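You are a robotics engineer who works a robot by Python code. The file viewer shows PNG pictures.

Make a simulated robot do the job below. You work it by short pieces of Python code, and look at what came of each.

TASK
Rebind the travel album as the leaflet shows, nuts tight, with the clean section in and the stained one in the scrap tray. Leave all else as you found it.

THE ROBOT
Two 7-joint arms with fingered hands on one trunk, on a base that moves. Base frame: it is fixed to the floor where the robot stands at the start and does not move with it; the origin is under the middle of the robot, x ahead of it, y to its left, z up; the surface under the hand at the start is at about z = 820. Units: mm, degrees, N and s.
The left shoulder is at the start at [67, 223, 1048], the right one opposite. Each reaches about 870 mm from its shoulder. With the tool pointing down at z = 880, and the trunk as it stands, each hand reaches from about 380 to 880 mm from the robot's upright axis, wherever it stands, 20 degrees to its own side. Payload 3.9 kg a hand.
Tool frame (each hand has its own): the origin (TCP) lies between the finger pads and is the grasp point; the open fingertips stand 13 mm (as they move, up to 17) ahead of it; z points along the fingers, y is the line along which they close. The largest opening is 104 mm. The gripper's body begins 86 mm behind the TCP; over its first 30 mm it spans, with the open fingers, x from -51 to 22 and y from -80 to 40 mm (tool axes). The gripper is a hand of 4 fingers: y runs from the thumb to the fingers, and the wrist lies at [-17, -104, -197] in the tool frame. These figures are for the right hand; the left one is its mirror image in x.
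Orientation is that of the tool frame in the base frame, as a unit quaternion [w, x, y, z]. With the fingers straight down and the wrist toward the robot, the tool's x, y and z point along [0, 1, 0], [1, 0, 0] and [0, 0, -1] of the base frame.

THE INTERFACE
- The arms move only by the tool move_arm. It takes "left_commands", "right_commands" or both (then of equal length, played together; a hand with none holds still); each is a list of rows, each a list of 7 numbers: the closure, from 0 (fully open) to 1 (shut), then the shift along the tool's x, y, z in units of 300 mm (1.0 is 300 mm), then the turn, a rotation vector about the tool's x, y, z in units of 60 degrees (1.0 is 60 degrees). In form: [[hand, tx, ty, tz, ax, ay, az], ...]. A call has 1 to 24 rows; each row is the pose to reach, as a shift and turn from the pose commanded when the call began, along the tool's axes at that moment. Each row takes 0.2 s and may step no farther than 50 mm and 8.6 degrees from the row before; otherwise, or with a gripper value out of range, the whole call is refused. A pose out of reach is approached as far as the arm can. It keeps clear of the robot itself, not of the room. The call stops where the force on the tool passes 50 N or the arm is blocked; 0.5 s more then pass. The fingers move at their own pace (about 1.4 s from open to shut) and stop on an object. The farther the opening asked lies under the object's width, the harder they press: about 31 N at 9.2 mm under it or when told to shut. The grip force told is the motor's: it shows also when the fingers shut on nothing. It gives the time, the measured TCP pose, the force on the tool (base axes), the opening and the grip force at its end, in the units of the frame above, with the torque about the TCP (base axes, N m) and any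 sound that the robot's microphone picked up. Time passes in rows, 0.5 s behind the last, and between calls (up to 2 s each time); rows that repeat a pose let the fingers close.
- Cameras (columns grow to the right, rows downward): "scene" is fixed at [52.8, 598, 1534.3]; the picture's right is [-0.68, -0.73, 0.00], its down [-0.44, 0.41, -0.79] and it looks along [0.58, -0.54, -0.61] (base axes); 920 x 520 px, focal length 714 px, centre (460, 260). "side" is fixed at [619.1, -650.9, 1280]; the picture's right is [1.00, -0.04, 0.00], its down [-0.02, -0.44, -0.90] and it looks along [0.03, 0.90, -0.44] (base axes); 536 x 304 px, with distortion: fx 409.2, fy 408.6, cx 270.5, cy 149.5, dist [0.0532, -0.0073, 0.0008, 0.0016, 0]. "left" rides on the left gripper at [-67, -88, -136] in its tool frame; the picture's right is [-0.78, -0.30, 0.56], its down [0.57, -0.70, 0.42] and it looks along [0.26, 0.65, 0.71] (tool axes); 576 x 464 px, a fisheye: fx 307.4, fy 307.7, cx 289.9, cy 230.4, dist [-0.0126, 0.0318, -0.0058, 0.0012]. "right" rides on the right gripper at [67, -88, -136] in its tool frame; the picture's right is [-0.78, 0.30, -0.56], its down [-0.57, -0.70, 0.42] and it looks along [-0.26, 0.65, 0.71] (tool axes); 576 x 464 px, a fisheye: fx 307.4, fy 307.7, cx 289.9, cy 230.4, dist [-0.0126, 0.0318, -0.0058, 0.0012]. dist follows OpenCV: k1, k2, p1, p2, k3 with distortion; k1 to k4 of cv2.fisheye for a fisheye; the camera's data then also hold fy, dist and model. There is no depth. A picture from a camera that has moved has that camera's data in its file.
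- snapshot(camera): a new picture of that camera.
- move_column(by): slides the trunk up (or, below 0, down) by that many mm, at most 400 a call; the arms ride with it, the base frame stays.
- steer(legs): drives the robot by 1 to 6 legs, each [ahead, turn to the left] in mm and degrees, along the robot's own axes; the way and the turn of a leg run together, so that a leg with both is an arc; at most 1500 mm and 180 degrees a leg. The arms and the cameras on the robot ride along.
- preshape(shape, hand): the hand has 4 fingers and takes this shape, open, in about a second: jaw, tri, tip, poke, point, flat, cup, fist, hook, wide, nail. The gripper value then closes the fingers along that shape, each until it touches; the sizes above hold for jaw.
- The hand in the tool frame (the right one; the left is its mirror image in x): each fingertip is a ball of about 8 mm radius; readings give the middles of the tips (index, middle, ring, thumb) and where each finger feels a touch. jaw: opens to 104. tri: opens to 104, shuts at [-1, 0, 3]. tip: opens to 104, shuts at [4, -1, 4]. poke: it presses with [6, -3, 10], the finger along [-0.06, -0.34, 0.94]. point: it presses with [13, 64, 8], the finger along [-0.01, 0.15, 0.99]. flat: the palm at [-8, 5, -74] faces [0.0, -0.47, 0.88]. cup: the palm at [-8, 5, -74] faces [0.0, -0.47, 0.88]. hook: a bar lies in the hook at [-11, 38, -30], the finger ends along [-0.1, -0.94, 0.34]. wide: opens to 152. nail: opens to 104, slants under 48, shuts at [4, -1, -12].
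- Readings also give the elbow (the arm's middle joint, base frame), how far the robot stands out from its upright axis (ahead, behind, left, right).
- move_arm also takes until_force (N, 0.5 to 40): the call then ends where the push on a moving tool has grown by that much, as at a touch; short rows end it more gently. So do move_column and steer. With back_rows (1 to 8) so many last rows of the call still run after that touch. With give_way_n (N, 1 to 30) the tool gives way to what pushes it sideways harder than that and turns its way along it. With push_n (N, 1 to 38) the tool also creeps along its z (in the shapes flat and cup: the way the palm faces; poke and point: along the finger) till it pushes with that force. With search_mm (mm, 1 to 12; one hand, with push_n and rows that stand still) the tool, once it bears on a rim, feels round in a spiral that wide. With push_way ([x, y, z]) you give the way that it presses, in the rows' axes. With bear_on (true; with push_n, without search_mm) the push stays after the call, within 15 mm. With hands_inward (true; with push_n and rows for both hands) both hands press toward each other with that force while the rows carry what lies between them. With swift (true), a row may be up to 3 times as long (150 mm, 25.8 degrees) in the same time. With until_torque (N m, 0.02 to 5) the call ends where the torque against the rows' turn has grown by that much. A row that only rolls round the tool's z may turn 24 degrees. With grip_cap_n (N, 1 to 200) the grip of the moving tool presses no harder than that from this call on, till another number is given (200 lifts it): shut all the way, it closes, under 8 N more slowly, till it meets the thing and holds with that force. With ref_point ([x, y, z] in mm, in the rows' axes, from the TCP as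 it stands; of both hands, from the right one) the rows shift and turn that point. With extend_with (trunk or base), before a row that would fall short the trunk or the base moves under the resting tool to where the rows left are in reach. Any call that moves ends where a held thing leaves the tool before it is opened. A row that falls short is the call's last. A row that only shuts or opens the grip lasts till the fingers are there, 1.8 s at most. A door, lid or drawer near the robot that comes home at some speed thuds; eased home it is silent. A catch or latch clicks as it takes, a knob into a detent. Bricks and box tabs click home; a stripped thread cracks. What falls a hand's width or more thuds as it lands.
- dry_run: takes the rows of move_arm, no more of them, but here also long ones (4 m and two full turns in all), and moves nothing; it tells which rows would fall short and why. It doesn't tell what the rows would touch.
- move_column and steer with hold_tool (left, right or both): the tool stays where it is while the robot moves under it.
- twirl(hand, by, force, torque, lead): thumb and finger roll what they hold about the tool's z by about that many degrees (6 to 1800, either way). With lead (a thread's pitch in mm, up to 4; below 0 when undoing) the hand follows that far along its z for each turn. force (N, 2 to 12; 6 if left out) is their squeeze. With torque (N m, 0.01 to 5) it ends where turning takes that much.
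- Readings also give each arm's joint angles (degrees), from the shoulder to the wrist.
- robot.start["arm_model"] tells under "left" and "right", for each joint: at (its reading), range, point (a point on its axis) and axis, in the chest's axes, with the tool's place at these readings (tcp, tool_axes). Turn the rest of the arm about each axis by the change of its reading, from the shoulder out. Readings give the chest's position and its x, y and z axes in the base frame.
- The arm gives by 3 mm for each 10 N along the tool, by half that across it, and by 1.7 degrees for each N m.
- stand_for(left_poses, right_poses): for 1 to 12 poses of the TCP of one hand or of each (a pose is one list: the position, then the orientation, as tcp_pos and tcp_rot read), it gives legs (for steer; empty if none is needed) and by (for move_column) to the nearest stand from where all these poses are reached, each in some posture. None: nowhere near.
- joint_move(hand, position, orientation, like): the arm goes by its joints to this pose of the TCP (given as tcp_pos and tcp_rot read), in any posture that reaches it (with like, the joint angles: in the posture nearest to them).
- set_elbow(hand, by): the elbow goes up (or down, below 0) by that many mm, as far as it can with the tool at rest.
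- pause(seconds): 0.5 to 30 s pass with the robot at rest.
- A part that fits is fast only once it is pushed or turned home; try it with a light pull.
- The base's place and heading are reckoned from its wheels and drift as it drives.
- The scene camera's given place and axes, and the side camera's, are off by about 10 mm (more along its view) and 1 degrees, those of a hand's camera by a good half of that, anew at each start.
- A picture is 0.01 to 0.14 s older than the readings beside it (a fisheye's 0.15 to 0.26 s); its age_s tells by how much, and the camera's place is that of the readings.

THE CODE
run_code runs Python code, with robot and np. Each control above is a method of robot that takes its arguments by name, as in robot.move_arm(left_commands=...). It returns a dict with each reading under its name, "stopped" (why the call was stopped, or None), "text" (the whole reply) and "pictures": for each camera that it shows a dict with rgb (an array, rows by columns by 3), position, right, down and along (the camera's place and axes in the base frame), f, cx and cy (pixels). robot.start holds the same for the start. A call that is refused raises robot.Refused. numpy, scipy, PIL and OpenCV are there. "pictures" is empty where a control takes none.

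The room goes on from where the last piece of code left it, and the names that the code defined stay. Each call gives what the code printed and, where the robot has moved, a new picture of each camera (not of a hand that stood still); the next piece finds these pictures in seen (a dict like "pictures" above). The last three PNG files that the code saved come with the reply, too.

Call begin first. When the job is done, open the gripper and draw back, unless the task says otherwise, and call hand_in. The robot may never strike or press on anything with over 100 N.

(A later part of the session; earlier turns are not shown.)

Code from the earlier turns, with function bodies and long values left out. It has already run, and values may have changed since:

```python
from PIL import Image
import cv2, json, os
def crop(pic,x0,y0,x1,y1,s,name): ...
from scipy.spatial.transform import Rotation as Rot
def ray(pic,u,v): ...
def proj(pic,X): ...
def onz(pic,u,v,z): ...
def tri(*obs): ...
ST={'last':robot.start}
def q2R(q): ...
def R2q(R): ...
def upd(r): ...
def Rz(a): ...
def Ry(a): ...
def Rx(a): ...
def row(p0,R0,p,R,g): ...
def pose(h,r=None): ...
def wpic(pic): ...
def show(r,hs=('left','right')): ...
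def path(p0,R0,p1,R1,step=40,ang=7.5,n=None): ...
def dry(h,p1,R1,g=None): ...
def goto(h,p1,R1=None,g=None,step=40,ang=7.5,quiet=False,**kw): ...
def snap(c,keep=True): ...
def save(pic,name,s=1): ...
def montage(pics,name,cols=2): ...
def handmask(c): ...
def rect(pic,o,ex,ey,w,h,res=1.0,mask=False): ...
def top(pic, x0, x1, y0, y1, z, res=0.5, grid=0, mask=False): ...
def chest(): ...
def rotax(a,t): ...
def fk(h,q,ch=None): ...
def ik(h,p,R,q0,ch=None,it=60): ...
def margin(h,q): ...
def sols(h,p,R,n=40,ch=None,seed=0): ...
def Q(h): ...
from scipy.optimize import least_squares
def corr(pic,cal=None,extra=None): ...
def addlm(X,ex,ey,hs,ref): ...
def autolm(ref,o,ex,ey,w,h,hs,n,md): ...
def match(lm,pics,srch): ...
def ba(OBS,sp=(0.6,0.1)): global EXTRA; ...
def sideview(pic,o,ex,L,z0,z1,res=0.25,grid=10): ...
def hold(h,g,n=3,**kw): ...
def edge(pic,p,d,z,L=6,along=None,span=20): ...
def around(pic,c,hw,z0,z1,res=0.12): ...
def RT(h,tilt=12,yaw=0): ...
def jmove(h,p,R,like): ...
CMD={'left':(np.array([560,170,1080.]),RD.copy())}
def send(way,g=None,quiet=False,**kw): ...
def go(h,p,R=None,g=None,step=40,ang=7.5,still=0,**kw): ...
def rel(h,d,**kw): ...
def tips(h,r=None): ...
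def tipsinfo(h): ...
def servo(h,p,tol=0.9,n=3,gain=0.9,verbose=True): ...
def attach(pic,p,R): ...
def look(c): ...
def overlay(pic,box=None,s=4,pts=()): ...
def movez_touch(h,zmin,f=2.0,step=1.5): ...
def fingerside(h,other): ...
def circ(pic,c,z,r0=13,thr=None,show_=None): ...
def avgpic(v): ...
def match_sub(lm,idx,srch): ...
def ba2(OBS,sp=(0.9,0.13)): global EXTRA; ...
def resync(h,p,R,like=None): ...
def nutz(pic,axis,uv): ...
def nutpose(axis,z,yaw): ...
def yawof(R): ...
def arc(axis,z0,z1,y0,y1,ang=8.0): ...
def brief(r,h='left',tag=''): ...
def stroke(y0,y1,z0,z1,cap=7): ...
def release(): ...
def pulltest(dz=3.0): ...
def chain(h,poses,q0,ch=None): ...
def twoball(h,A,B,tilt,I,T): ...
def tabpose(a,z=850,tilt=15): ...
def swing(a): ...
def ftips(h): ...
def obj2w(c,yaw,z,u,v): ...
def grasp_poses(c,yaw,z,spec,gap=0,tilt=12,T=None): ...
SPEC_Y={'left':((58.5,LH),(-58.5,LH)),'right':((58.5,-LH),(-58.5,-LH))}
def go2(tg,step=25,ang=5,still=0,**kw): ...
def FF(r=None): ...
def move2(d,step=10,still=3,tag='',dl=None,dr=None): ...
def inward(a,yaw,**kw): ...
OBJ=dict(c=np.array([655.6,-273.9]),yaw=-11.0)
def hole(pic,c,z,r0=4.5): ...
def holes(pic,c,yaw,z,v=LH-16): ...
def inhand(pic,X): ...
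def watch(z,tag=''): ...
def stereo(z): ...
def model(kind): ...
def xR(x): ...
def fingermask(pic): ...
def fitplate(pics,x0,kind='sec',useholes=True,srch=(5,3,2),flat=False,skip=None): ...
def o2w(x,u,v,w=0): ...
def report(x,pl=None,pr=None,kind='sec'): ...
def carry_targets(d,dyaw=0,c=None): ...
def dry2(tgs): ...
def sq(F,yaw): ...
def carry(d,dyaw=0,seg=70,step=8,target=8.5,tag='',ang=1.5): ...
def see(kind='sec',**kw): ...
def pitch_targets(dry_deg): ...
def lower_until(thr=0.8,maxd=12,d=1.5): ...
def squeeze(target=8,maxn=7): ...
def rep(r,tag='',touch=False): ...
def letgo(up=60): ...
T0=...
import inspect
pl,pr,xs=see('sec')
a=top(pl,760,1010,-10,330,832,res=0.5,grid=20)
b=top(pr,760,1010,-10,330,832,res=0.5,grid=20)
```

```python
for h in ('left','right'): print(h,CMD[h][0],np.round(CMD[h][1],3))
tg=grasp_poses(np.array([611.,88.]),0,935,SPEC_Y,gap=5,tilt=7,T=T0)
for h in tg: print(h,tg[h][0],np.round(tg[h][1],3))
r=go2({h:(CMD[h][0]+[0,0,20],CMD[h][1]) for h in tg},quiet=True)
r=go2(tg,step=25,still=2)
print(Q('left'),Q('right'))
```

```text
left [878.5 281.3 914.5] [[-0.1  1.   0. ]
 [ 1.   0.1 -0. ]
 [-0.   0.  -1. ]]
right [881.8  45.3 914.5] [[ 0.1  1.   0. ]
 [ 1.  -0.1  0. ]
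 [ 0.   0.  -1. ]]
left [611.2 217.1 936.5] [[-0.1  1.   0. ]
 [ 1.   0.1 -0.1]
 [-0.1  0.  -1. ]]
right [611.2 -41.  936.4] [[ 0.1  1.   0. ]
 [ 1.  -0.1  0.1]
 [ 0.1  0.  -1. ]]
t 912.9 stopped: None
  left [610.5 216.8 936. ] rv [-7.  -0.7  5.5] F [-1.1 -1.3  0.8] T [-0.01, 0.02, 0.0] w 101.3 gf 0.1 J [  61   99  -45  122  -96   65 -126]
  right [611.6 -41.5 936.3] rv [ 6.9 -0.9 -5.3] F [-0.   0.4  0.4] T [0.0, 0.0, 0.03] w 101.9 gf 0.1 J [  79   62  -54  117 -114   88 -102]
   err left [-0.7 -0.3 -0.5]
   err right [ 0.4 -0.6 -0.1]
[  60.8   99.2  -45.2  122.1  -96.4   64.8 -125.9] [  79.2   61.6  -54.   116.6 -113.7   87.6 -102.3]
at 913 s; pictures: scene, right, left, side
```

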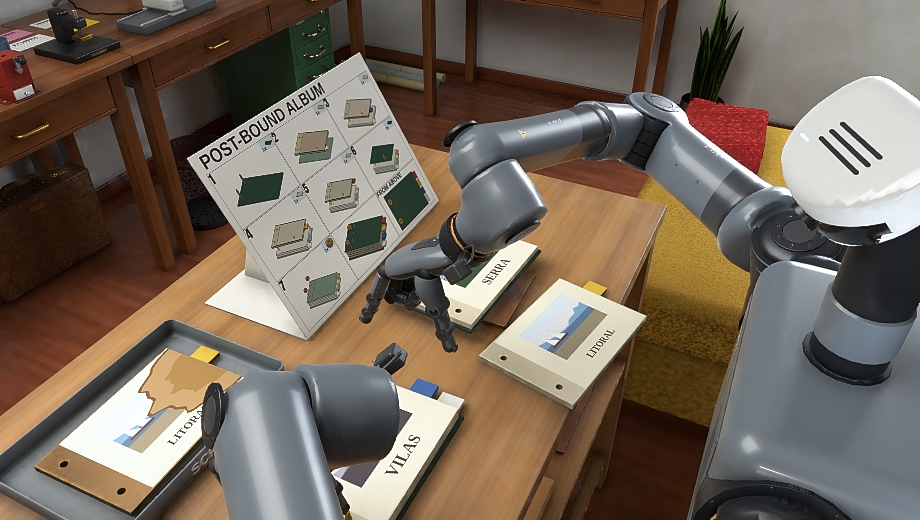

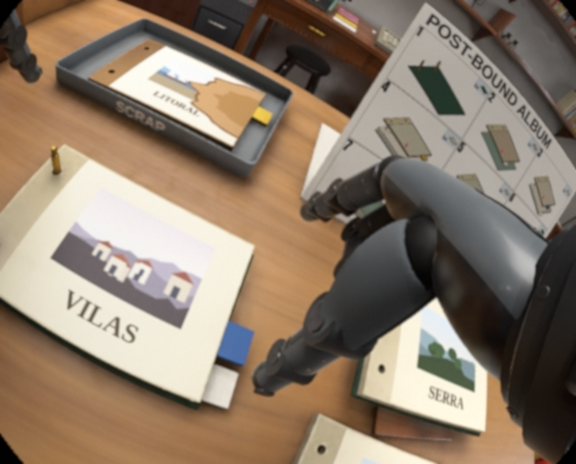

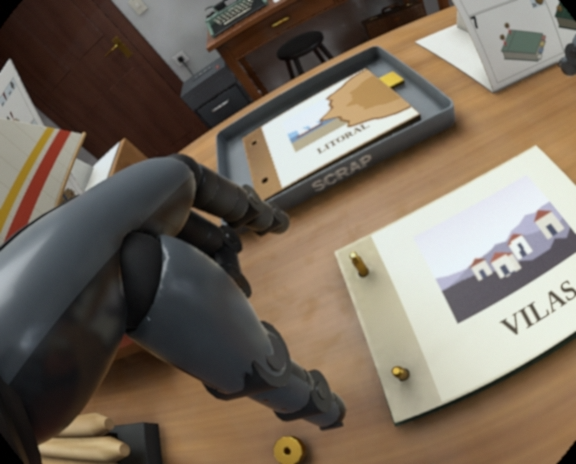

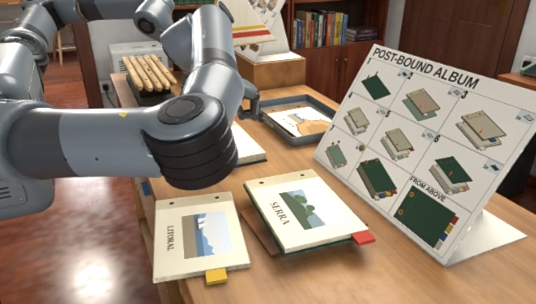

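```python
r=upd(robot.steer(legs=[[-115,0]],hold_tool='both')); show(r,('left','right')); print(chest())
tg=grasp_poses(np.array([611.,88.]),0,895,SPEC_Y,gap=0,tilt=7,T=T0)
tg1={h:(tg[h][0]+[0,0,35],tg[h][1]) for h in tg}
resync('left',*tg1['left'],like=[70,76,-58,103,-108,66,-128]); resync('right',*tg1['right'],like=[75,54,-58,96,-120,80,-110])
r=go2(tg,step=15,still=3)
OBJ.update(c=np.array([611.5,88.3]),yaw=0,z=842.5)
pl,pr,xs=see('sec',useholes=False)
PLA,PRA=pl,pr
ims=[around(pl,(567,181.5),14,838,882,0.08),around(pl,(656.7,181.2),14,838,882,0.08),around(pr,(656.7,181.2),14,838,882,0.08)]
montage(ims,'m.png',3)
```

```text
t 916.1 stopped: None
  left [612.9 216.8 936.8] rv [-6.9 -0.8  5.4] F [ 0.7 -0.1 -0.6] T [0.03, -0.04, -0.01] w 101.3 gf 0.0 J [  67   78  -49   97 -104   69 -136]
  right [614.3 -42.  936.6] rv [ 7.  -0.9 -5.6] F [ 0.  -0.4 -0.3] T [-0.0, -0.01, 0.03] w 101.9 gf 0.0 J [  81   53  -57   92 -116   80 -117]
(array([   0. ,    0.3, 1036.3]), array([[ 1.,  0.,  0.],
       [-0.,  1.,  0.],
       [ 0.,  0.,  1.]]))
t 917.0 stopped: None
  left [610.3 213.8 931.4] rv [-6.9 -0.8  5.4] F [-1.4 -0.1  0.2] T [0.0, -0.02, 0.06] w 101.3 gf 0.1 J [  69   79  -53   98 -103   68 -134]
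   err [-0.8  1.7 -0.1]
t 917.7 stopped: None
  right [612.2 -35.6 931.2] rv [ 6.9 -1.  -5.6] F [ 1.3 -0.2  0.3] T [0.03, 0.01, -0.05] w 101.9 gf 0.1 J [  81   52  -58   93 -117   80 -116]
   err [ 1.   0.3 -0.2]
t 918.9 stopped: None
  left [611.5 211.7 895.3] rv [-6.9 -0.8  5.4] F [-1.  -0.6  0.1] T [0.01, 0.01, 0.02] w 101.3 gf 0.1 J [  66   79  -55   99 -106   64 -132]
  right [611.3 -37.9 896. ] rv [ 7.  -0.9 -5.6] F [ 0.1 -0.3  0.7] T [0.02, -0.03, 0.01] w 101.9 gf 0.0 J [  78   52  -60   94 -120   77 -114]
   err left [ 0.4 -0.4 -1.2]
   err right [ 0.1 -1.9 -0.4]
(131, 0.13)  pose [610.7  87.7 840.6] rx 0.17 ry -0.76 yaw -0.07 holes [655.8 182.7 841.5] [565.8 182.8 840.3]
    balls in sheet frame left [[55.7, 117.6, 51.9], [-58.6, 119.2, 54.5]]
(151, 0.16)  pose [610.7  88.  842.2] rx 0.18 ry -0.28 yaw -0.01 holes [655.7 183.  842.7] [565.7 183.  842.3]
    balls in sheet frame right [[58.9, -118.1, 51.5], [-59.0, -118.6, 52.8]]
(282, 0.19)  pose [610.8  87.6 841.2] rx 0.48 ry -0.52 yaw 0.06 holes [655.7 182.6 842.5] [565.7 182.5 841.6]
at 919 s; pictures: scene, right, left, side, m.png
```

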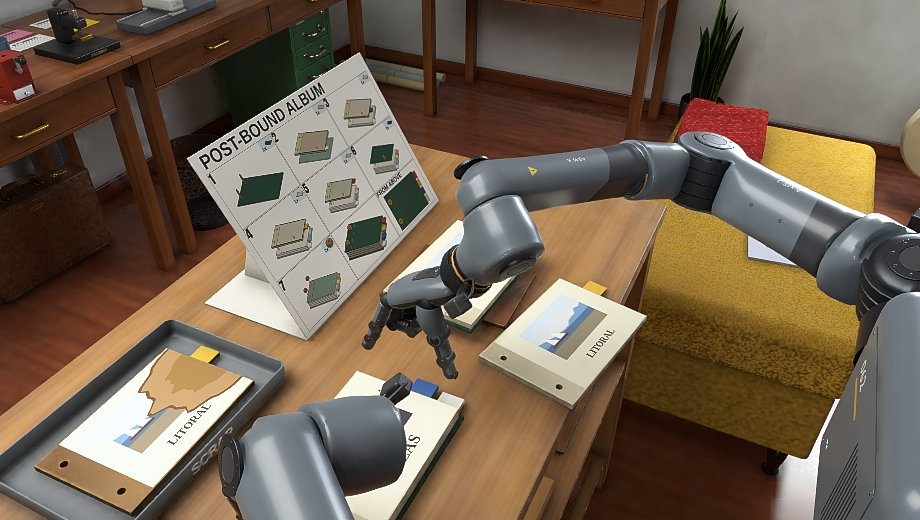

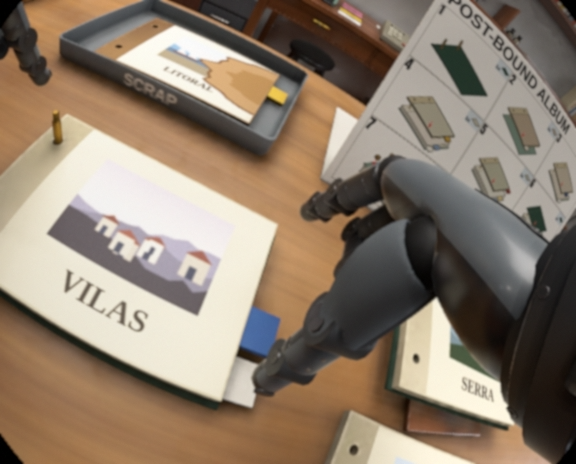

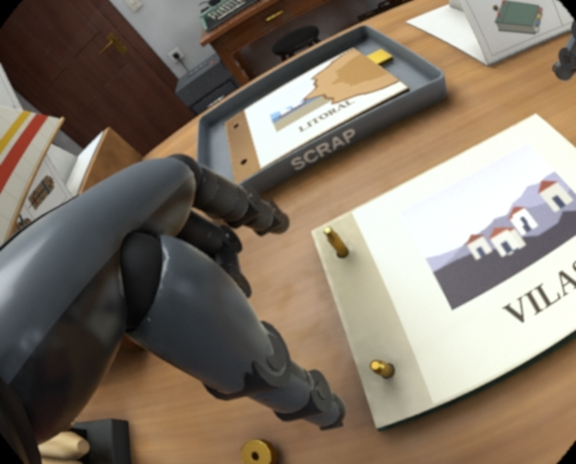

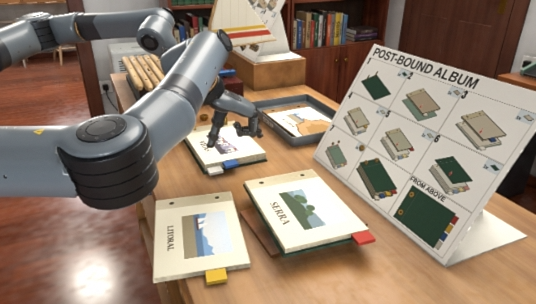

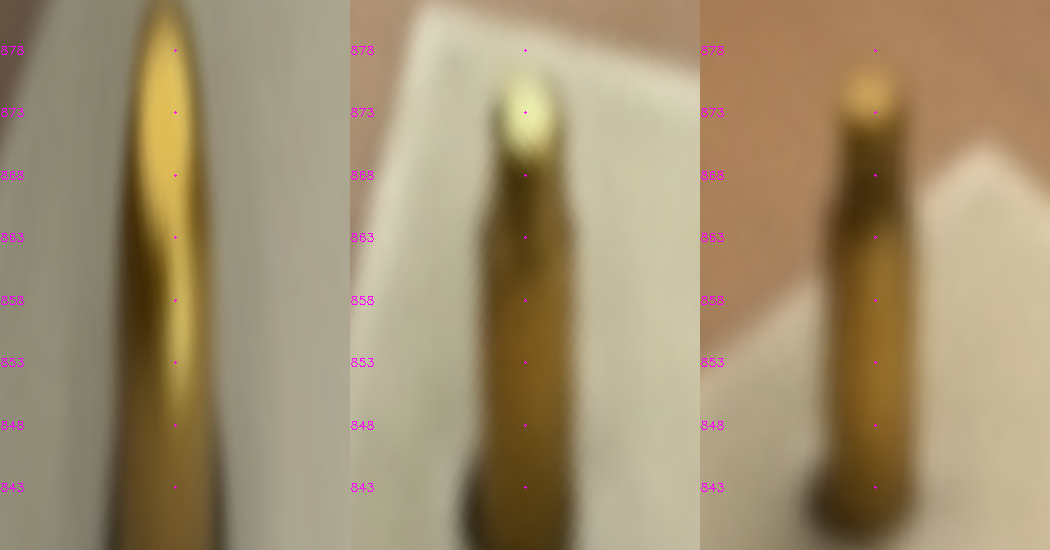

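```python
ims=[top(PLA,554,580,169,195,874.3,res=0.06,grid=5),top(PLA,644,670,169,195,874.3,res=0.06,grid=5),top(PLA,515,560,268,313,833,res=0.104,grid=5)]
montage(ims,'m.png',3)
print(PLA['position'],PRA['position'])
print(circ(PLA,(536.5,289.5),833,13),circ(PLA,(536.5,289.5),833,2.5),circ(PLA,(833,250),832,4.5),circ(PLA,(922,252),832,4.5))
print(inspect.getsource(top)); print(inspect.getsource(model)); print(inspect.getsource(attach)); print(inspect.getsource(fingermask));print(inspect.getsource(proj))
```

```text
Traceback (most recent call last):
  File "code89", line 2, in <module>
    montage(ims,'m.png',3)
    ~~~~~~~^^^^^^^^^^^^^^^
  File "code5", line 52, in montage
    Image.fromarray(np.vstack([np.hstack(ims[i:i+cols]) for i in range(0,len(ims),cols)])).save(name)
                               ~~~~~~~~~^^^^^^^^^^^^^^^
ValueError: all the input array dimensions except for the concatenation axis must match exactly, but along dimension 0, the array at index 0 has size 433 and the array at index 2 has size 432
at 919 s; pictures: none, as the robot has not moved
```

```python
def montage(ims,name,cols=2):
    H=max(i.shape[0] for i in ims); W=max(i.shape[1] for i in ims); out=[]
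    for i in ims:
        a=np.zeros((H,W,3),np.uint8); a[:i.shape[0],:i.shape[1]]=i; out.append(a)
    while len(out)%cols: out.append(np.zeros((H,W,3),np.uint8))
    Image.fromarray(np.vstack([np.hstack(out[i:i+cols]) for i in range(0,len(out),cols)])).save(name)
ims=[top(PLA,554,580,169,195,874.3,res=0.06,grid=5),top(PLA,644,670,169,195,874.3,res=0.06,grid=5),top(PLA,515,560,268,313,833,res=0.104,grid=5)]
montage(ims,'m.png',3)
print(PLA['position'],PRA['position'])
print(circ(PLA,(536.5,289.5),833,13),circ(PLA,(536.5,289.5),833,2.5),circ(PLA,(833,250),832,4.5),circ(PLA,(922,252),832,4.5))
```

```text
[ 537.6  155.3 1028.9] [ 518.4   28.9 1043. ]
[536.5 287.6  11.3] [535.7 289.1   2.8] [833.7 249.7   3.8] [923.8 251.8   4. ]
at 919 s; pictures: m.png
```

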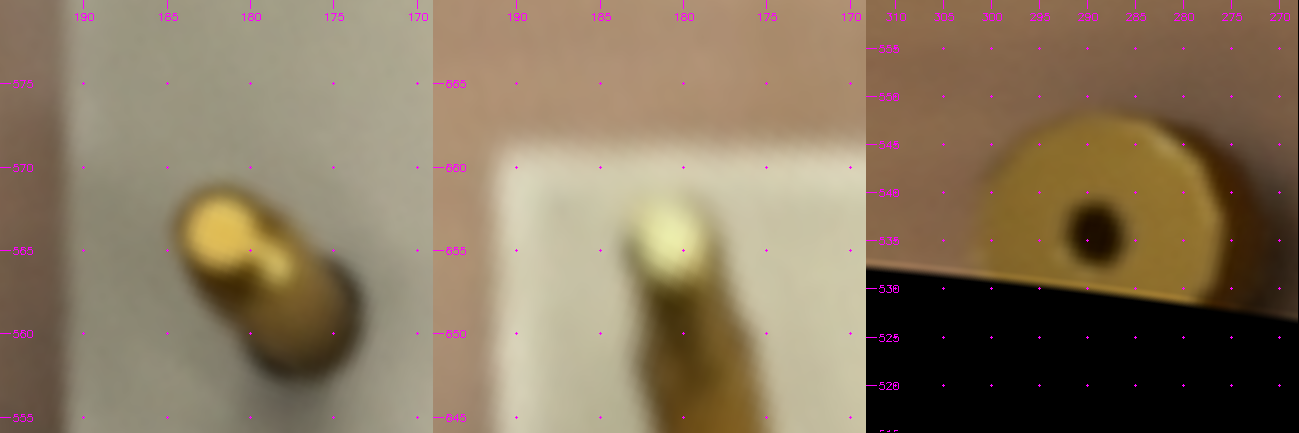

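```python
POST=np.array([[566.0,181.8],[655.8,180.9]])
def landmarks(ref):
    g=cv2.cvtColor(ref['rgb'],cv2.COLOR_RGB2GRAY); X=[]
    m=np.zeros(g.shape,np.uint8); cv2.fillPoly(m,[proj(ref,[[815,260,832],[935,262,832],[940,60,832],[820,58,832]]).astype(np.int32)],255)
    for u,v in cv2.goodFeaturesToTrack(g,25,0.05,8,mask=m)[:,0]: X.append(onz(ref,u,v,832)[:3])
    X=[np.r_[x[:2],832] for x in X]+[np.array([535.7,289.1,833])]*6
    return np.array(X)
LM=landmarks(PLA); print(len(LM))
def camfix(pic,ref=None,X=None):
    ref=PLA if ref is None else ref; X=LM if X is None else X
    g0=cv2.cvtColor(ref['rgb'],cv2.COLOR_RGB2GRAY); g1=cv2.cvtColor(pic['rgb'],cv2.COLOR_RGB2GRAY)
    g1=np.clip(g1*(g0[40:190,250:450].mean()/g1[40:190,250:450].mean()),0,255).astype(np.uint8)
    u0=proj(ref,X).astype(np.float32); u1=proj(pic,X).astype(np.float32)
    u,st,e=cv2.calcOpticalFlowPyrLK(g0,g1,u0,u1.copy(),winSize=(13,13),maxLevel=1,flags=cv2.OPTFLOW_USE_INITIAL_FLOW)
    ok=(st[:,0]>0)&(np.linalg.norm(u-u1,axis=1)<6)&(u1[:,1]<458); p,R=pic['tcp']
    def mk(y): return attach(pic,p+y[:3],Rot.from_rotvec(np.radians(y[3:])).as_matrix()@R)
    s=least_squares(lambda y:np.r_[((proj(mk(y),X[ok])-u[ok])/0.6).ravel(),y[:3]/0.8,y[3:]/0.12],np.zeros(6),loss='soft_l1')
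    print('   camfix n',ok.sum(),'nut' if ok[-1] else 'no nut',np.round(s.x,2),'res %.2f'%np.median(np.abs(s.fun[:-6])*0.6)); return mk(s.x)
tgC=grasp_poses(np.array([459.7,-227.5]),-11.4,895,SPEC_Y,gap=6,tilt=7,T=T0)
dry2([tgC])
r=go2(tgC,step=25,still=2)
tgC=grasp_poses(np.array([459.7,-227.5]),-11.4,848,SPEC_Y,gap=6,tilt=7,T=T0)
r=go2(tgC,step=15,still=3)
OBJ.update(c=np.array([459.7,-227.5]),yaw=-11.4,z=829.5)
pl,pr,xs=see('sec')
```

```text
22
reach ok
t 922.7 stopped: None
  left [485.  -99.8 896. ] rv [-7.   0.1 -5.9] F [1.3 0.3 0.2] T [0.0, 0.01, -0.03] w 101.3 gf 0.1 J [  86   38  -63  105 -120   84 -100]
  right [ 433.5 -355.8  896.5] rv [  6.9  -1.6 -17.1] F [-0.4 -0.1  0.2] T [-0.04, 0.01, 0.01] w 101.9 gf 0.0 J [  55  133  -62  129  -83   39 -138]
   err left [-0.5  0.2 -0.5]
   err right [-0.7 -0.8  0.1]
t 924.2 stopped: None
  left [ 484.5 -101.9  848. ] rv [-7.   0.1 -5.9] F [ 0.4  0.  -0.7] T [-0.01, 0.03, 0.03] w 101.3 gf 0.0 J [  83   37  -67  105 -125   81  -98]
  right [ 433.2 -355.1  849. ] rv [  6.8  -1.5 -17.1] F [-0.4  0.6 -0.1] T [0.0, 0.01, 0.0] w 101.9 gf 0.0 J [  50  129  -63  130  -93   34 -129]
   err left [-1.1 -1.9 -1.5]
   err right [-1.  -0.2 -0.4]
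(155, 0.34)  pose [ 460.4 -228.9  827.8] rx 0.72 ry 1.09 yaw -10.91 holes [ 522.5 -144.1  828.1] [ 434.2 -127.1  829.8]
    balls in sheet frame left [[54.6, 122.8, 18.0], [-59.8, 125.2, 17.1]]
(164, 0.21)  pose [ 460.  -227.5  827. ] rx 0.05 ry -0.38 yaw -11.46 holes [ 523.  -143.3  827.4] [ 434.8 -125.5  826.8]
    balls in sheet frame right [[57.8, -124.0, 20.3], [-60.0, -124.2, 21.9]]
(319, 0.28)  pose [ 460.1 -228.1  826.1] rx 0.41 ry -0.74 yaw -11.38 holes [ 522.9 -143.8  827.3] [ 434.7 -126.1  826.1]
at 924 s; pictures: scene, right, left, side
```

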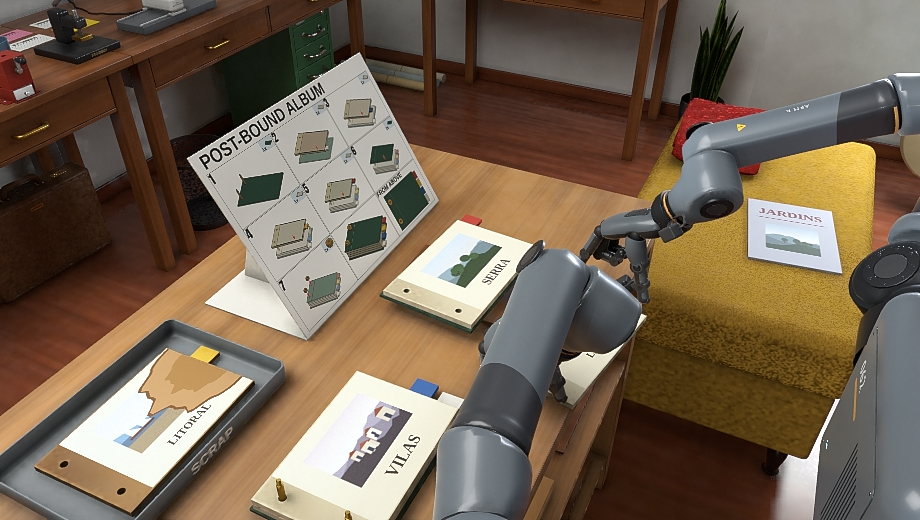

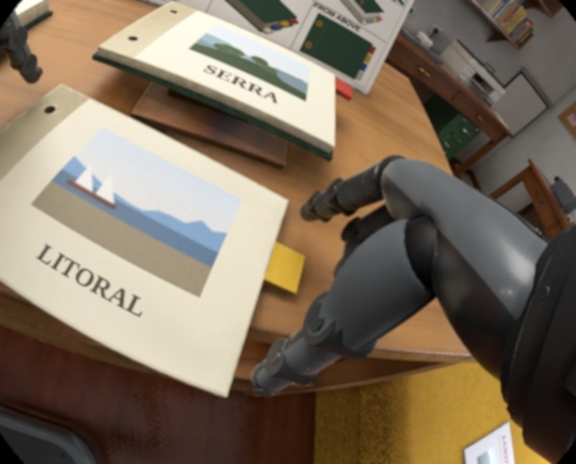

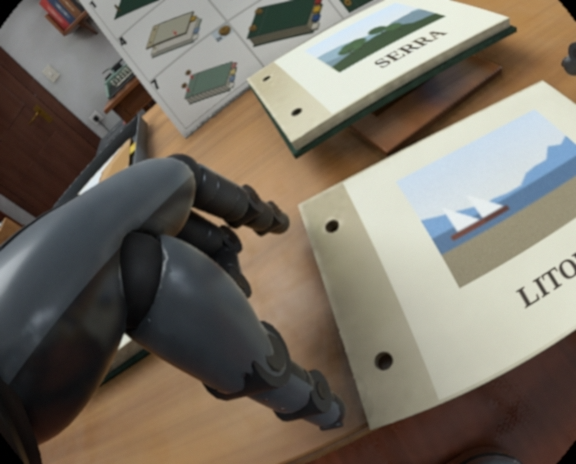

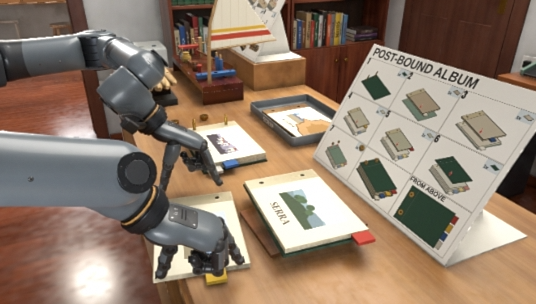

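```python
OBJ.update(c=np.array([460.1,-228.0]),yaw=-11.3,z=829.5)
tg=grasp_poses(OBJ['c'],OBJ['yaw'],831,SPEC_Y,gap=4,tilt=7,T=T0)
# right thumb is off the table: set it 2 mm lower
h='right'; (ui,vi),(ut,vt)=SPEC_Y[h]
tg[h]=twoball(h,obj2w(OBJ['c'],OBJ['yaw'],831,ui,vi-11),obj2w(OBJ['c'],OBJ['yaw'],829,ut,vt-11),7,*T0[h])
r=go2(tg,step=5,still=3,quiet=True); F=rep(r,'at 831',True)
done={'left':False,'right':False}
for i in range(8):
    for h in done: done[h]=F[h][2]>(1.5 if h=='left' else 1.0)
    if all(done.values()): break
    F=move2([0,0,0],dl=[0,0,0 if done['left'] else -1],dr=[0,0,0 if done['right'] else -1],step=1,tag='down')
rep(ST['last'],'',True)
for h in done:
    p,R=pose(h); print(h,CMD[h][0],p+np.array(ST['last'][h+'_fingertips'])[[0,3]]@R.T)
```

```text
at 831 t 925.7 | l err [ 1.3 -0.7 -0.3] F [-0.2 -0.2 -0.4] | r err [-0.4 -0.8 -0.1] F [0.3 0.2 0. ] 
down t 926.6 | l err [-0.2  0.3  1.3] F [-0.  -0.1 -0.1] | r err [ 1.3 -0.7 -0.8] F [-0.  -0.2 -0.1] 
down t 927.5 | l err [ 1.1 -0.8  1.1] F [ 0.2 -0.1  0.2] | r err [ 0.4  0.  -1.3] F [-0.1  0.1 -0.3] 
down t 928.5 | l err [ 1.3 -0.2 -0.3] F [0.3 0.3 0.4] | r err [ 0.4  0.  -0.3] F [ 0.3  0.  -0. ] 
down t 929.7 | l err [-1.   0.   0.1] F [ 0.6 -0.2  1.3] | r err [-0.  -0.5  0.7] F [ 0.1 -0.3  0.7] 
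down t 931.0 | l err [0.2 1.5 0.5] F [ 0.9 -0.4  2. ] | r err [ 0.2  0.4 -0. ] F [ 0.2 -0.   0.8] 
down t 932.2 | l err [-0.8  1.2  0.3] F [ 0.7 -0.1  1.7] | r err [0.3 0.5 1. ] F [0.  0.3 0.7] 
down t 933.5 | l err [-0.7  1.4  0.7] F [-0.5 -0.1  2. ] | r err [0.6 0.2 1.7] F [ 0.3 -0.1  1.3] 
 t 933.5 | l err [-0.7  1.4  0.7] F [-0.5 -0.1  2. ] | r err [0.6 0.2 1.7] F [ 0.3 -0.1  1.3] 
       left_touch: [[-11.0, 57.9, 10.4], -, -, [-0.5, -58.8, 8.9]]
       right_touch: [[9.1, 57.1, 8.8], -, -, -]
left [ 485.4 -102.4  827.5] [[ 541.3 -118.8  827.4]
 [ 425.3  -96.   828.2]]
right [ 435.2 -353.5  824.4] [[ 492.4 -357.4  824.9]
 [ 377.4 -334.9  823.5]]
at 934 s; pictures: scene, right, left, side
```

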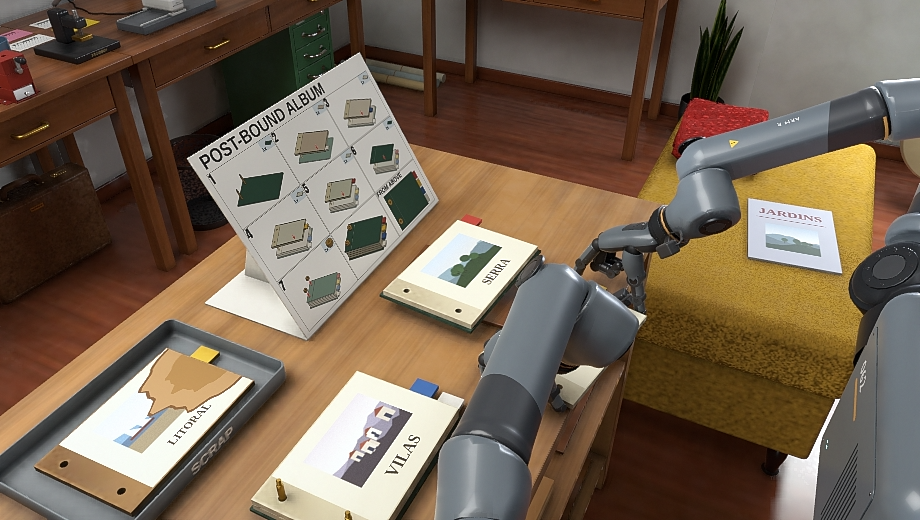

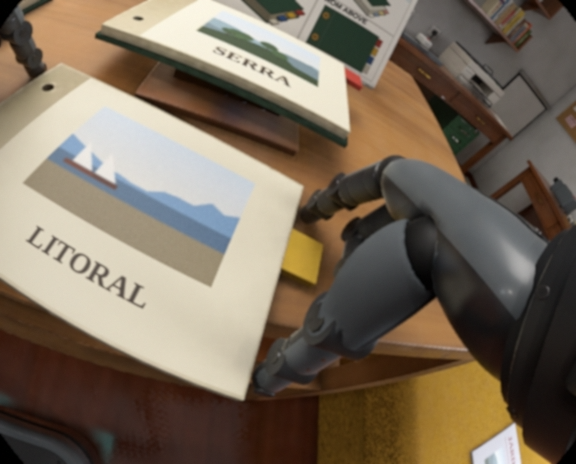

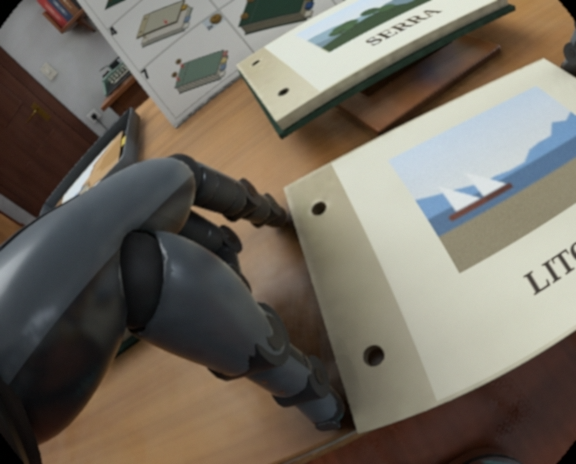

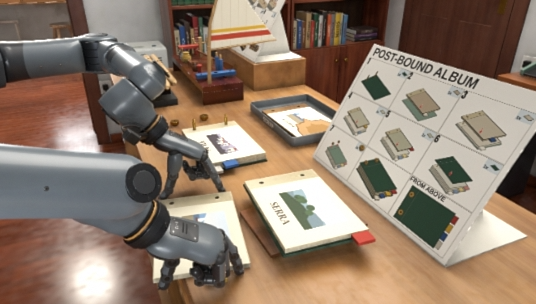

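```python
inward(3,OBJ['yaw'],tag='in'); inward(2,OBJ['yaw'],tag='in')
squeeze(9,maxn=8)
rep(ST['last'],'',True)
ok=carry([0,0,8],step=3,target=9)
rep(ST['last'],'',True)
pl,pr,xs=see('sec')
```

```text
in t 936.0 | l err [-0.9 -0.8  1.3] F [-0.3  1.1  2.5] | r err [ 1.3 -0.7  3.9] F [-0.5 -2.9  7.4] 
in t 937.9 | l err [0.1 1.8 1.5] F [-1.1  2.7  3. ] | r err [ 2.5 -1.1  3.2] F [ 1.  -3.7  5.9] 
squeeze t 939.7 | l err [0.7 1.6 2. ] F [1.1 5.1 4. ] | r err [ 0.5 -2.6  4.3] F [ 0.  -6.4  5.8] 
squeeze t 941.2 | l err [0.7 2.9 2.3] F [1.3 7.6 4.9] | r err [ 0.5 -3.2  4.4] F [-1.2 -7.9  5.7] 
tips [[-11.0, 48.9, 4.6], [-0.9, -55.9, 1.5]] [[11.3, 49.3, 4.6], [0.1, -57.0, 1.9]]
 t 941.2 | l err [0.7 2.9 2.3] F [1.3 7.6 4.9] | r err [ 0.5 -3.2  4.4] F [-1.2 -7.9  5.7] 
       left_touch: [[-13.2, 51.0, 7.9], -, -, [-2.1, -58.8, 3.3]]
       right_touch: [[10.0, 52.5, 9.6], -, -, [6.7, -57.1, -0.2]]
 t 943.2 | l err [ 1.6  1.7 -2.3] F [ 0.8  8.  -0.9] | r err [ 0.1 -3.1 -1.6] F [-0.6 -7.8 -1. ] 
   squeeze 7.9  weight 1.9
 t 943.2 | l err [ 1.6  1.7 -2.3] F [ 0.8  8.  -0.9] | r err [ 0.1 -3.1 -1.6] F [-0.6 -7.8 -1. ] 
       left_touch: [[-16.3, 49.3, 6.3], -, -, [-7.3, -56.6, 1.2]]
       right_touch: [[16.3, 45.8, 4.8], -, -, [8.3, -57.1, -0.2]]
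(60, 0.2)  pose [ 460.1 -224.7  834. ] rx -1.24 ry -3.49 yaw -11.74 holes [ 523.5 -140.9  834.6] [ 435.6 -122.6  829.2]
    balls in sheet frame left [[50.0, 112.8, -4.3], [-56.0, 113.9, 4.3]]
(107, 0.36)  pose [ 459.4 -219.7  844.2] rx -3.90 ry 4.56 yaw -12.74 holes [ 523.6 -137.   834.2] [ 436.1 -117.2  841.4]
    balls in sheet frame right [[55.1, -123.9, -20.8], [-48.8, -125.7, -28.5]]
(155, 0.45)  pose [ 460.3 -224.8  836.5] rx -1.44 ry -0.72 yaw -11.91 holes [ 524.  -141.1  834.6] [ 435.9 -122.5  833.5]
at 945 s; pictures: scene, right, left, side
```

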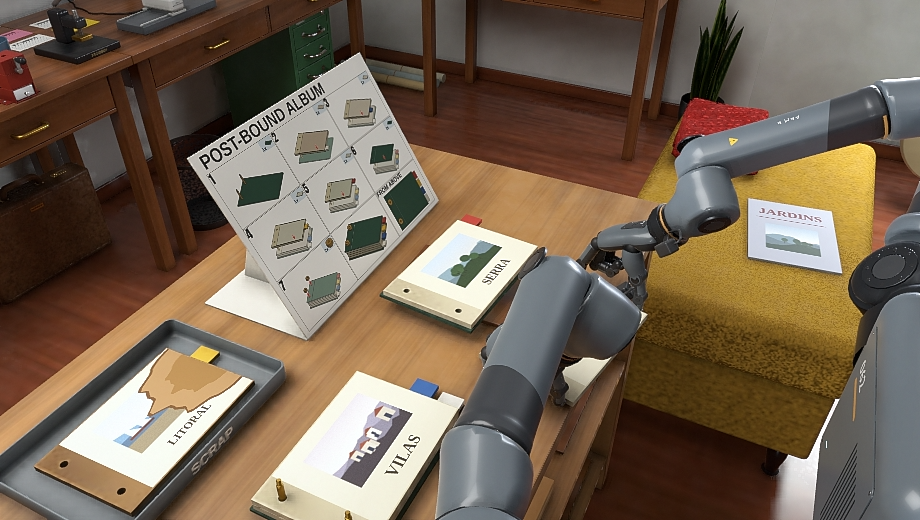

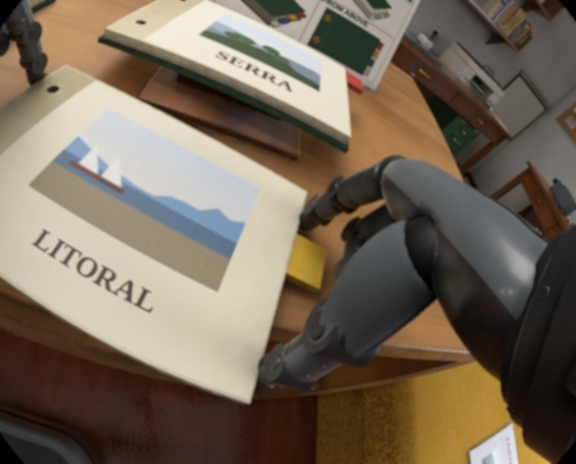

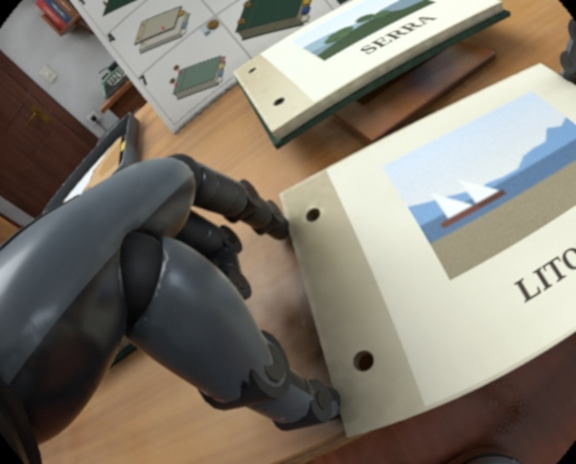

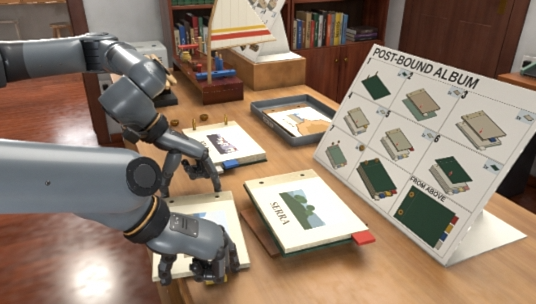

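```python
x,q=fitplate([pl,pr],[460.2,-226,831,0,0,-11.7],'sec'); print(q,x)
OBJ.update(c=x[:2].copy(),yaw=x[5],z=832.)
if q[1]>0.4 or abs(x[5]+11.7)>1: OBJ.update(c=np.array([460.2,-226.5]),yaw=-11.7)
YAWP=np.degrees(np.arctan2(*(POST[1]-POST[0])[::-1])); CP=POST.mean(0)-(Rz(YAWP)@[0,95,0])[:2]; print(YAWP,CP)
ok=carry([0,0,58],step=12,target=9)
if ok: ok=carry(np.r_[CP-OBJ['c'],0],dyaw=YAWP-OBJ['yaw'],seg=120,step=14,target=9)
print(OBJ)
rep(ST['last'],'',True)
pl,pr,xs=see('sec')
plf=camfix(pl); x,q=fitplate([plf],xs[0],'sec'); print(q,end=''); report(x,plf)
```

```text
(242, 0.52) [ 459.9 -227.8  830.9    0.5    1.5  -11.7]
-0.5742146450719167 [609.9  86.4]
 t 948.4 | l err [ 0.7  1.9 -2.2] F [ 1.   8.8 -1. ] | r err [ 0.  -3.8 -1.4] F [-1.2 -8.9 -0.7] 
   squeeze 8.9  weight 1.7
   squeeze 8.3  weight 1.5
   squeeze 8.9  weight 2.0
 t 958.0 | l err [ 1.6  4.4 -1.5] F [ 0.3  7.4 -1.1] | r err [ 2.1 -3.2 -2.6] F [ 0.1 -7.4 -0.9] 
   squeeze 7.4  weight 2.0
   adjust t 959.6 | l err [ 0.3  4.9 -1.7] F [ 0.4  8.6 -1.1] | r err [ 2.4 -2.  -0.8] F [-0.7 -8.6 -1. ] 
{'c': array([609.9,  86.4]), 'yaw': np.float64(-0.5742146450719159), 'z': np.float64(890.0)}
 t 959.6 | l err [ 0.3  4.9 -1.7] F [ 0.4  8.6 -1.1] | r err [ 2.4 -2.  -0.8] F [-0.7 -8.6 -1. ] 
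       left_touch: [[-17.5, 48.3, 5.9], -, -, [-6.0, -56.7, 2.1]]
       right_touch: [[15.8, 48.0, 5.4], -, -, [6.7, -56.2, 1.0]]
(148, 0.27)  pose [610.5  84.6 888.2] rx 0.84 ry 1.59 yaw 0.00 holes [655.5 179.6 888.3] [565.6 179.6 890.8]
    balls in sheet frame left [[50.0, 117.7, -0.9], [-55.6, 119.1, -1.4]]
(142, 0.26)  pose [612.   86.  887.5] rx 0.40 ry 0.16 yaw -0.15 holes [657.3 180.8 888. ] [567.3 181.1 888.2]
    balls in sheet frame right [[50.4, -118.1, -0.7], [-54.1, -117.5, -0.7]]
(294, 0.67)  pose [611.3  84.9 887. ] rx 1.42 ry 0.88 yaw 0.43 holes [655.6 180.2 888.6] [565.7 179.5 890. ]
   camfix n 19 nut [ 1.2 -0.4  0.2 -0.  -0.  -0. ] res 0.24
(148, 0.27)  pose [611.7  84.2 888.5] rx 0.81 ry 1.57 yaw -0.01 holes [656.7 179.1 888.6] [566.7 179.2 891. ]
    balls in sheet frame left [[50.0, 117.6, -0.9], [-55.6, 119.1, -1.4]]
at 961 s; pictures: scene, right, left, side
```

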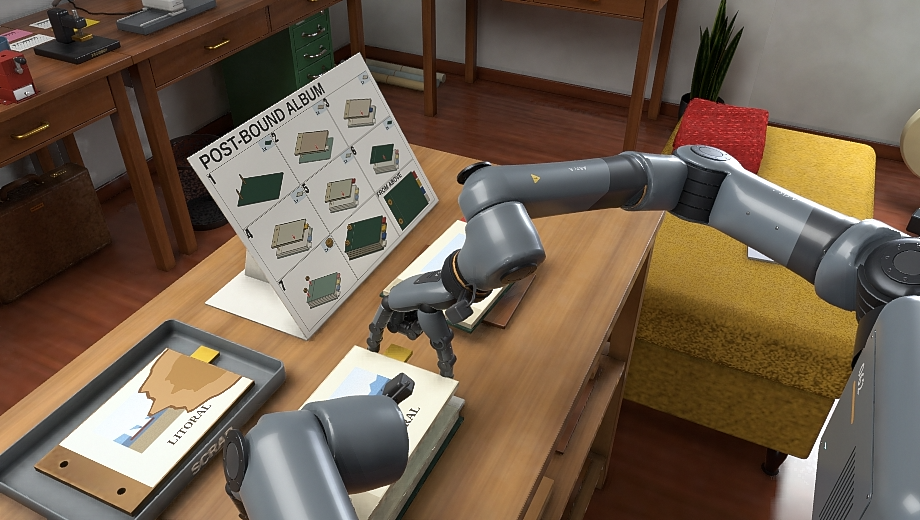

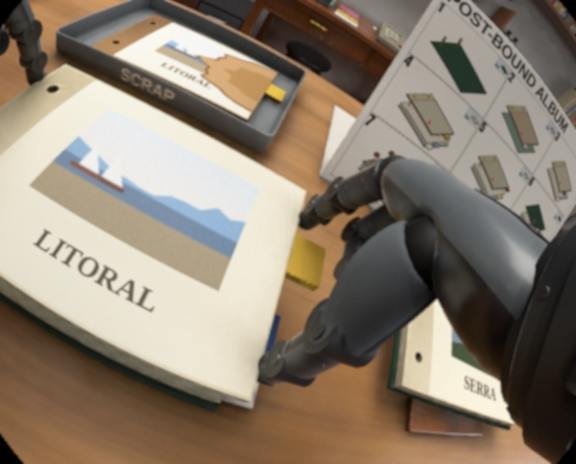

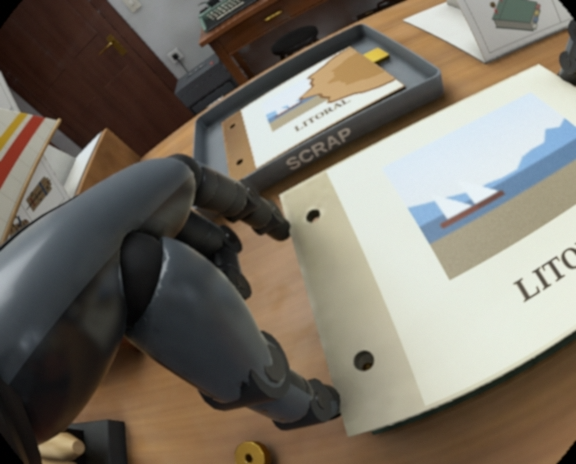

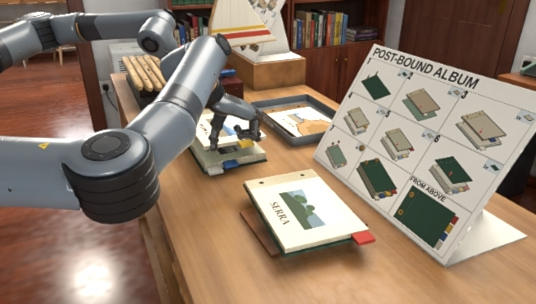

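```python
def descend(steps,thr=1.2):
    for d in steps:
        F=move2([0,0,-d],step=2.0,still=2,tag='z %.1f'%(OBJ['z']-d)); OBJ['z']-=d
        if F['left'][2]>thr or F['right'][2]>thr or ST['last']['stopped'] or abs(F['left'][1]+F['right'][1])>4 or abs(F['left'][0]+F['right'][0])>4: return False
    return True
OBJ['z']=889.
ok=carry([-1.6,2.2,-3.5],dyaw=-0.5,step=3,target=8.5)
ok=descend([3,2.5,3,3,3,3])
print(ok,OBJ)
pl=look('left'); montage([overlay(pl,(280,180,400,400),3)],'m.png',1) if False else None
Image.fromarray(cv2.resize(pl['rgb'][180:400,280:400],None,fx=4,fy=4,interpolation=cv2.INTER_CUBIC)).save('m.png')
```

```text
t 964.4 | l err [ 1.1  3.5 -2.3] F [ 0.   9.  -0.9] | r err [ 2.4 -3.7 -1.3] F [ 0.1 -9.2 -1. ] 
   squeeze 9.1  weight 1.9
z 882.5 t 966.1 | l err [-0.2  4.5 -1.4] F [-0.3  8.4 -0.7] | r err [ 1.5 -3.6 -0.9] F [ 0.3 -8.7 -1.1] 
z 880.0 t 967.7 | l err [ 1.2  4.5 -1.9] F [-0.1  9.1 -1.1] | r err [ 2.3 -3.5 -2.2] F [ 0.4 -9.2 -1.3] 
z 877.0 t 969.4 | l err [ 1.2  2.7 -1.6] F [ 0.   9.3 -0.8] | r err [ 2.2 -4.2 -2.1] F [ 0.2 -9.7 -1.1] 
z 874.0 t 971.0 | l err [ 0.9  3.4 -1.4] F [-0.4  9.8 -0.9] | r err [ 1.  -4.2 -1.5] F [ 0.8 -9.4 -1.2] 
z 871.0 t 972.4 | l err [ 1.8  4.5 -1.1] F [ 0.1  9.4 -0.6] | r err [ 1.7 -3.8 -1.4] F [ 0.3 -8.7 -1.1] 
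z 868.0 t 974.1 | l err [-0.2  4.2 -2.7] F [-0.6  9.6 -1.1] | r err [ 1.6 -4.  -0.7] F [ 0.3 -9.3 -0.9] 
True {'c': array([608.3,  88.6]), 'yaw': np.float64(-1.0742146450719159), 'z': np.float64(868.0)}
at 975 s; pictures: scene, right, left, side, m.png
```

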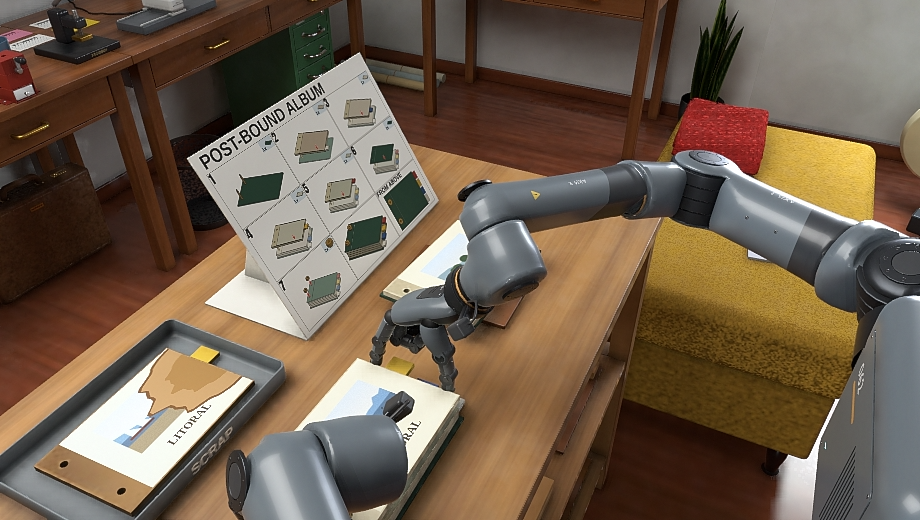

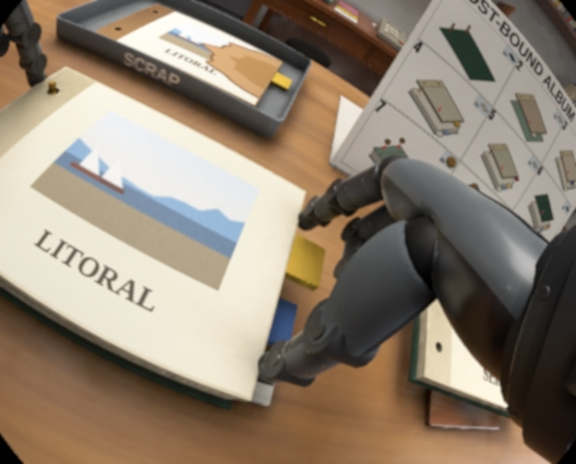

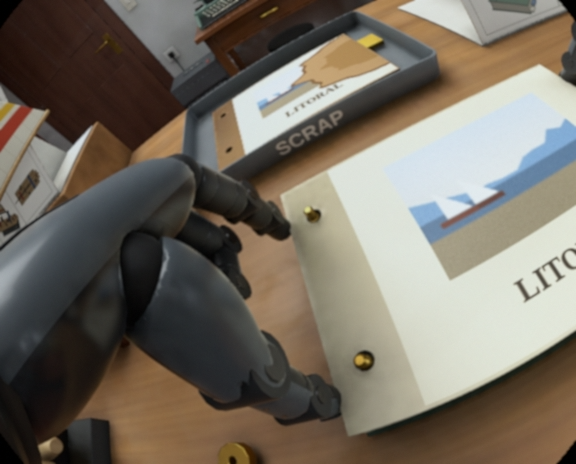

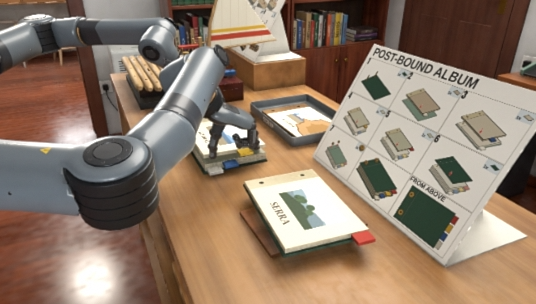

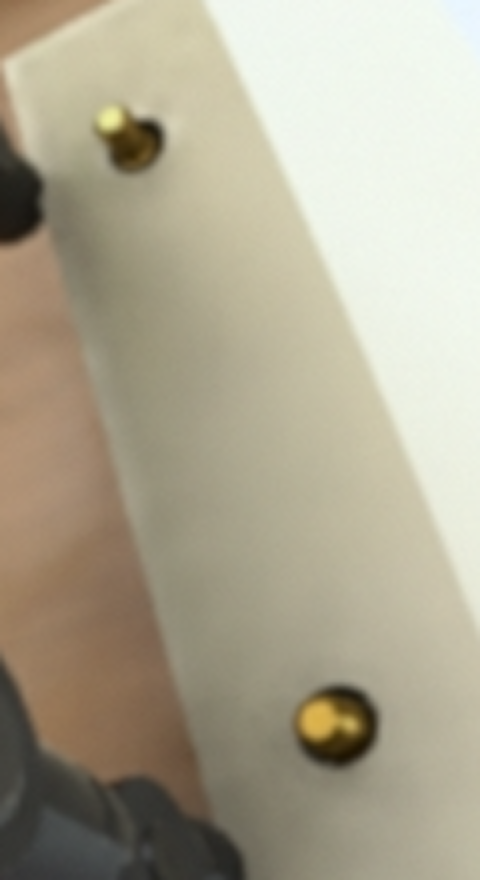

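```python
ok=descend([6,6,2,1.5,1.5,1.5,1.5],thr=0.6)
print(ok,OBJ)
if OBJ['z']<854:
    letgo(up=45)
    OBJ.update(c=np.array([610.,86.5]),yaw=-0.5,z=851.5)
    pl,pr,xs=see('sec',useholes=False)
```

```text
z 862.0 t 978.4 | l err [ 1.   3.6 -2.8] F [-0.1  9.  -1.2] | r err [ 0.6 -4.2 -1.7] F [ 0.4 -8.8 -1.1] 
z 856.0 t 980.3 | l err [ 1.2  4.3 -2.6] F [-0.4  8.7 -0.9] | r err [ 2.3 -4.4 -1. ] F [ 0.1 -8.7 -1.3] 
z 854.0 t 981.7 | l err [ 1.9  4.9 -2.1] F [ 0.3  9.2 -0.9] | r err [ 2.2 -3.2 -0.6] F [ 0.4 -9.7 -1.1] 
z 852.5 t 983.1 | l err [ 1.4  4.7 -1.5] F [-0.1  9.4 -0.8] | r err [ 1.5 -3.3 -0.3] F [-0.2 -9.2  0.1] 
z 851.0 t 984.6 | l err [ 0.8  4.  -2.2] F [-0.3  8.4 -0. ] | r err [ 2.6 -3.  -0.6] F [ 0.9 -8.4  1.3] 
False {'c': array([608.3,  88.6]), 'yaw': np.float64(-1.0742146450719159), 'z': np.float64(851.0)}
ease t 986.9 | l err [ 0.7  3.2 -1.9] F [-0.2  5.9 -0.1] | r err [ 0.7 -0.9 -0. ] F [ 0.4 -5.4  0.3] 
ease t 989.1 | l err [ 1.4 -0.1  0.4] F [-0.   1.  -0.3] | r err [-0.1  1.  -0.2] F [ 0.3 -1.2  0.1] 
open t 991.2 | l err [-0.1 -0.1 -1.6] F [-0.1 -0.1  0.2] | r err [ 0.5  0.7 -0.1] F [ 0.  -0.  -0.3] 
up t 992.9 | l err [0.9 0.6 0.3] F [-0.2  0.   0.1] | r err [ 0.6 -1.  -0.3] F [ 0.4 -0.1  0.1] 
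(127, 0.13)  pose [609.9  87.6 849.5] rx 0.22 ry -0.60 yaw -0.69 holes [656.  182.  850.3] [566.1 183.1 849.4]
    balls in sheet frame left [[58.7, 122.9, 48.2], [-60.3, 123.5, 49.3]]
(146, 0.19)  pose [609.9  87.2 851.9] rx -0.10 ry -0.02 yaw -0.66 holes [656.  181.7 851.8] [566.  182.7 851.8]
    balls in sheet frame right [[57.1, -124.1, 44.2], [-60.5, -125.3, 42.1]]
(273, 0.26)  pose [610.   86.9 851.3] rx 0.53 ry 0.47 yaw -0.59 holes [656.  181.5 851.8] [566.  182.4 852.5]
at 994 s; pictures: scene, right, left, side
```

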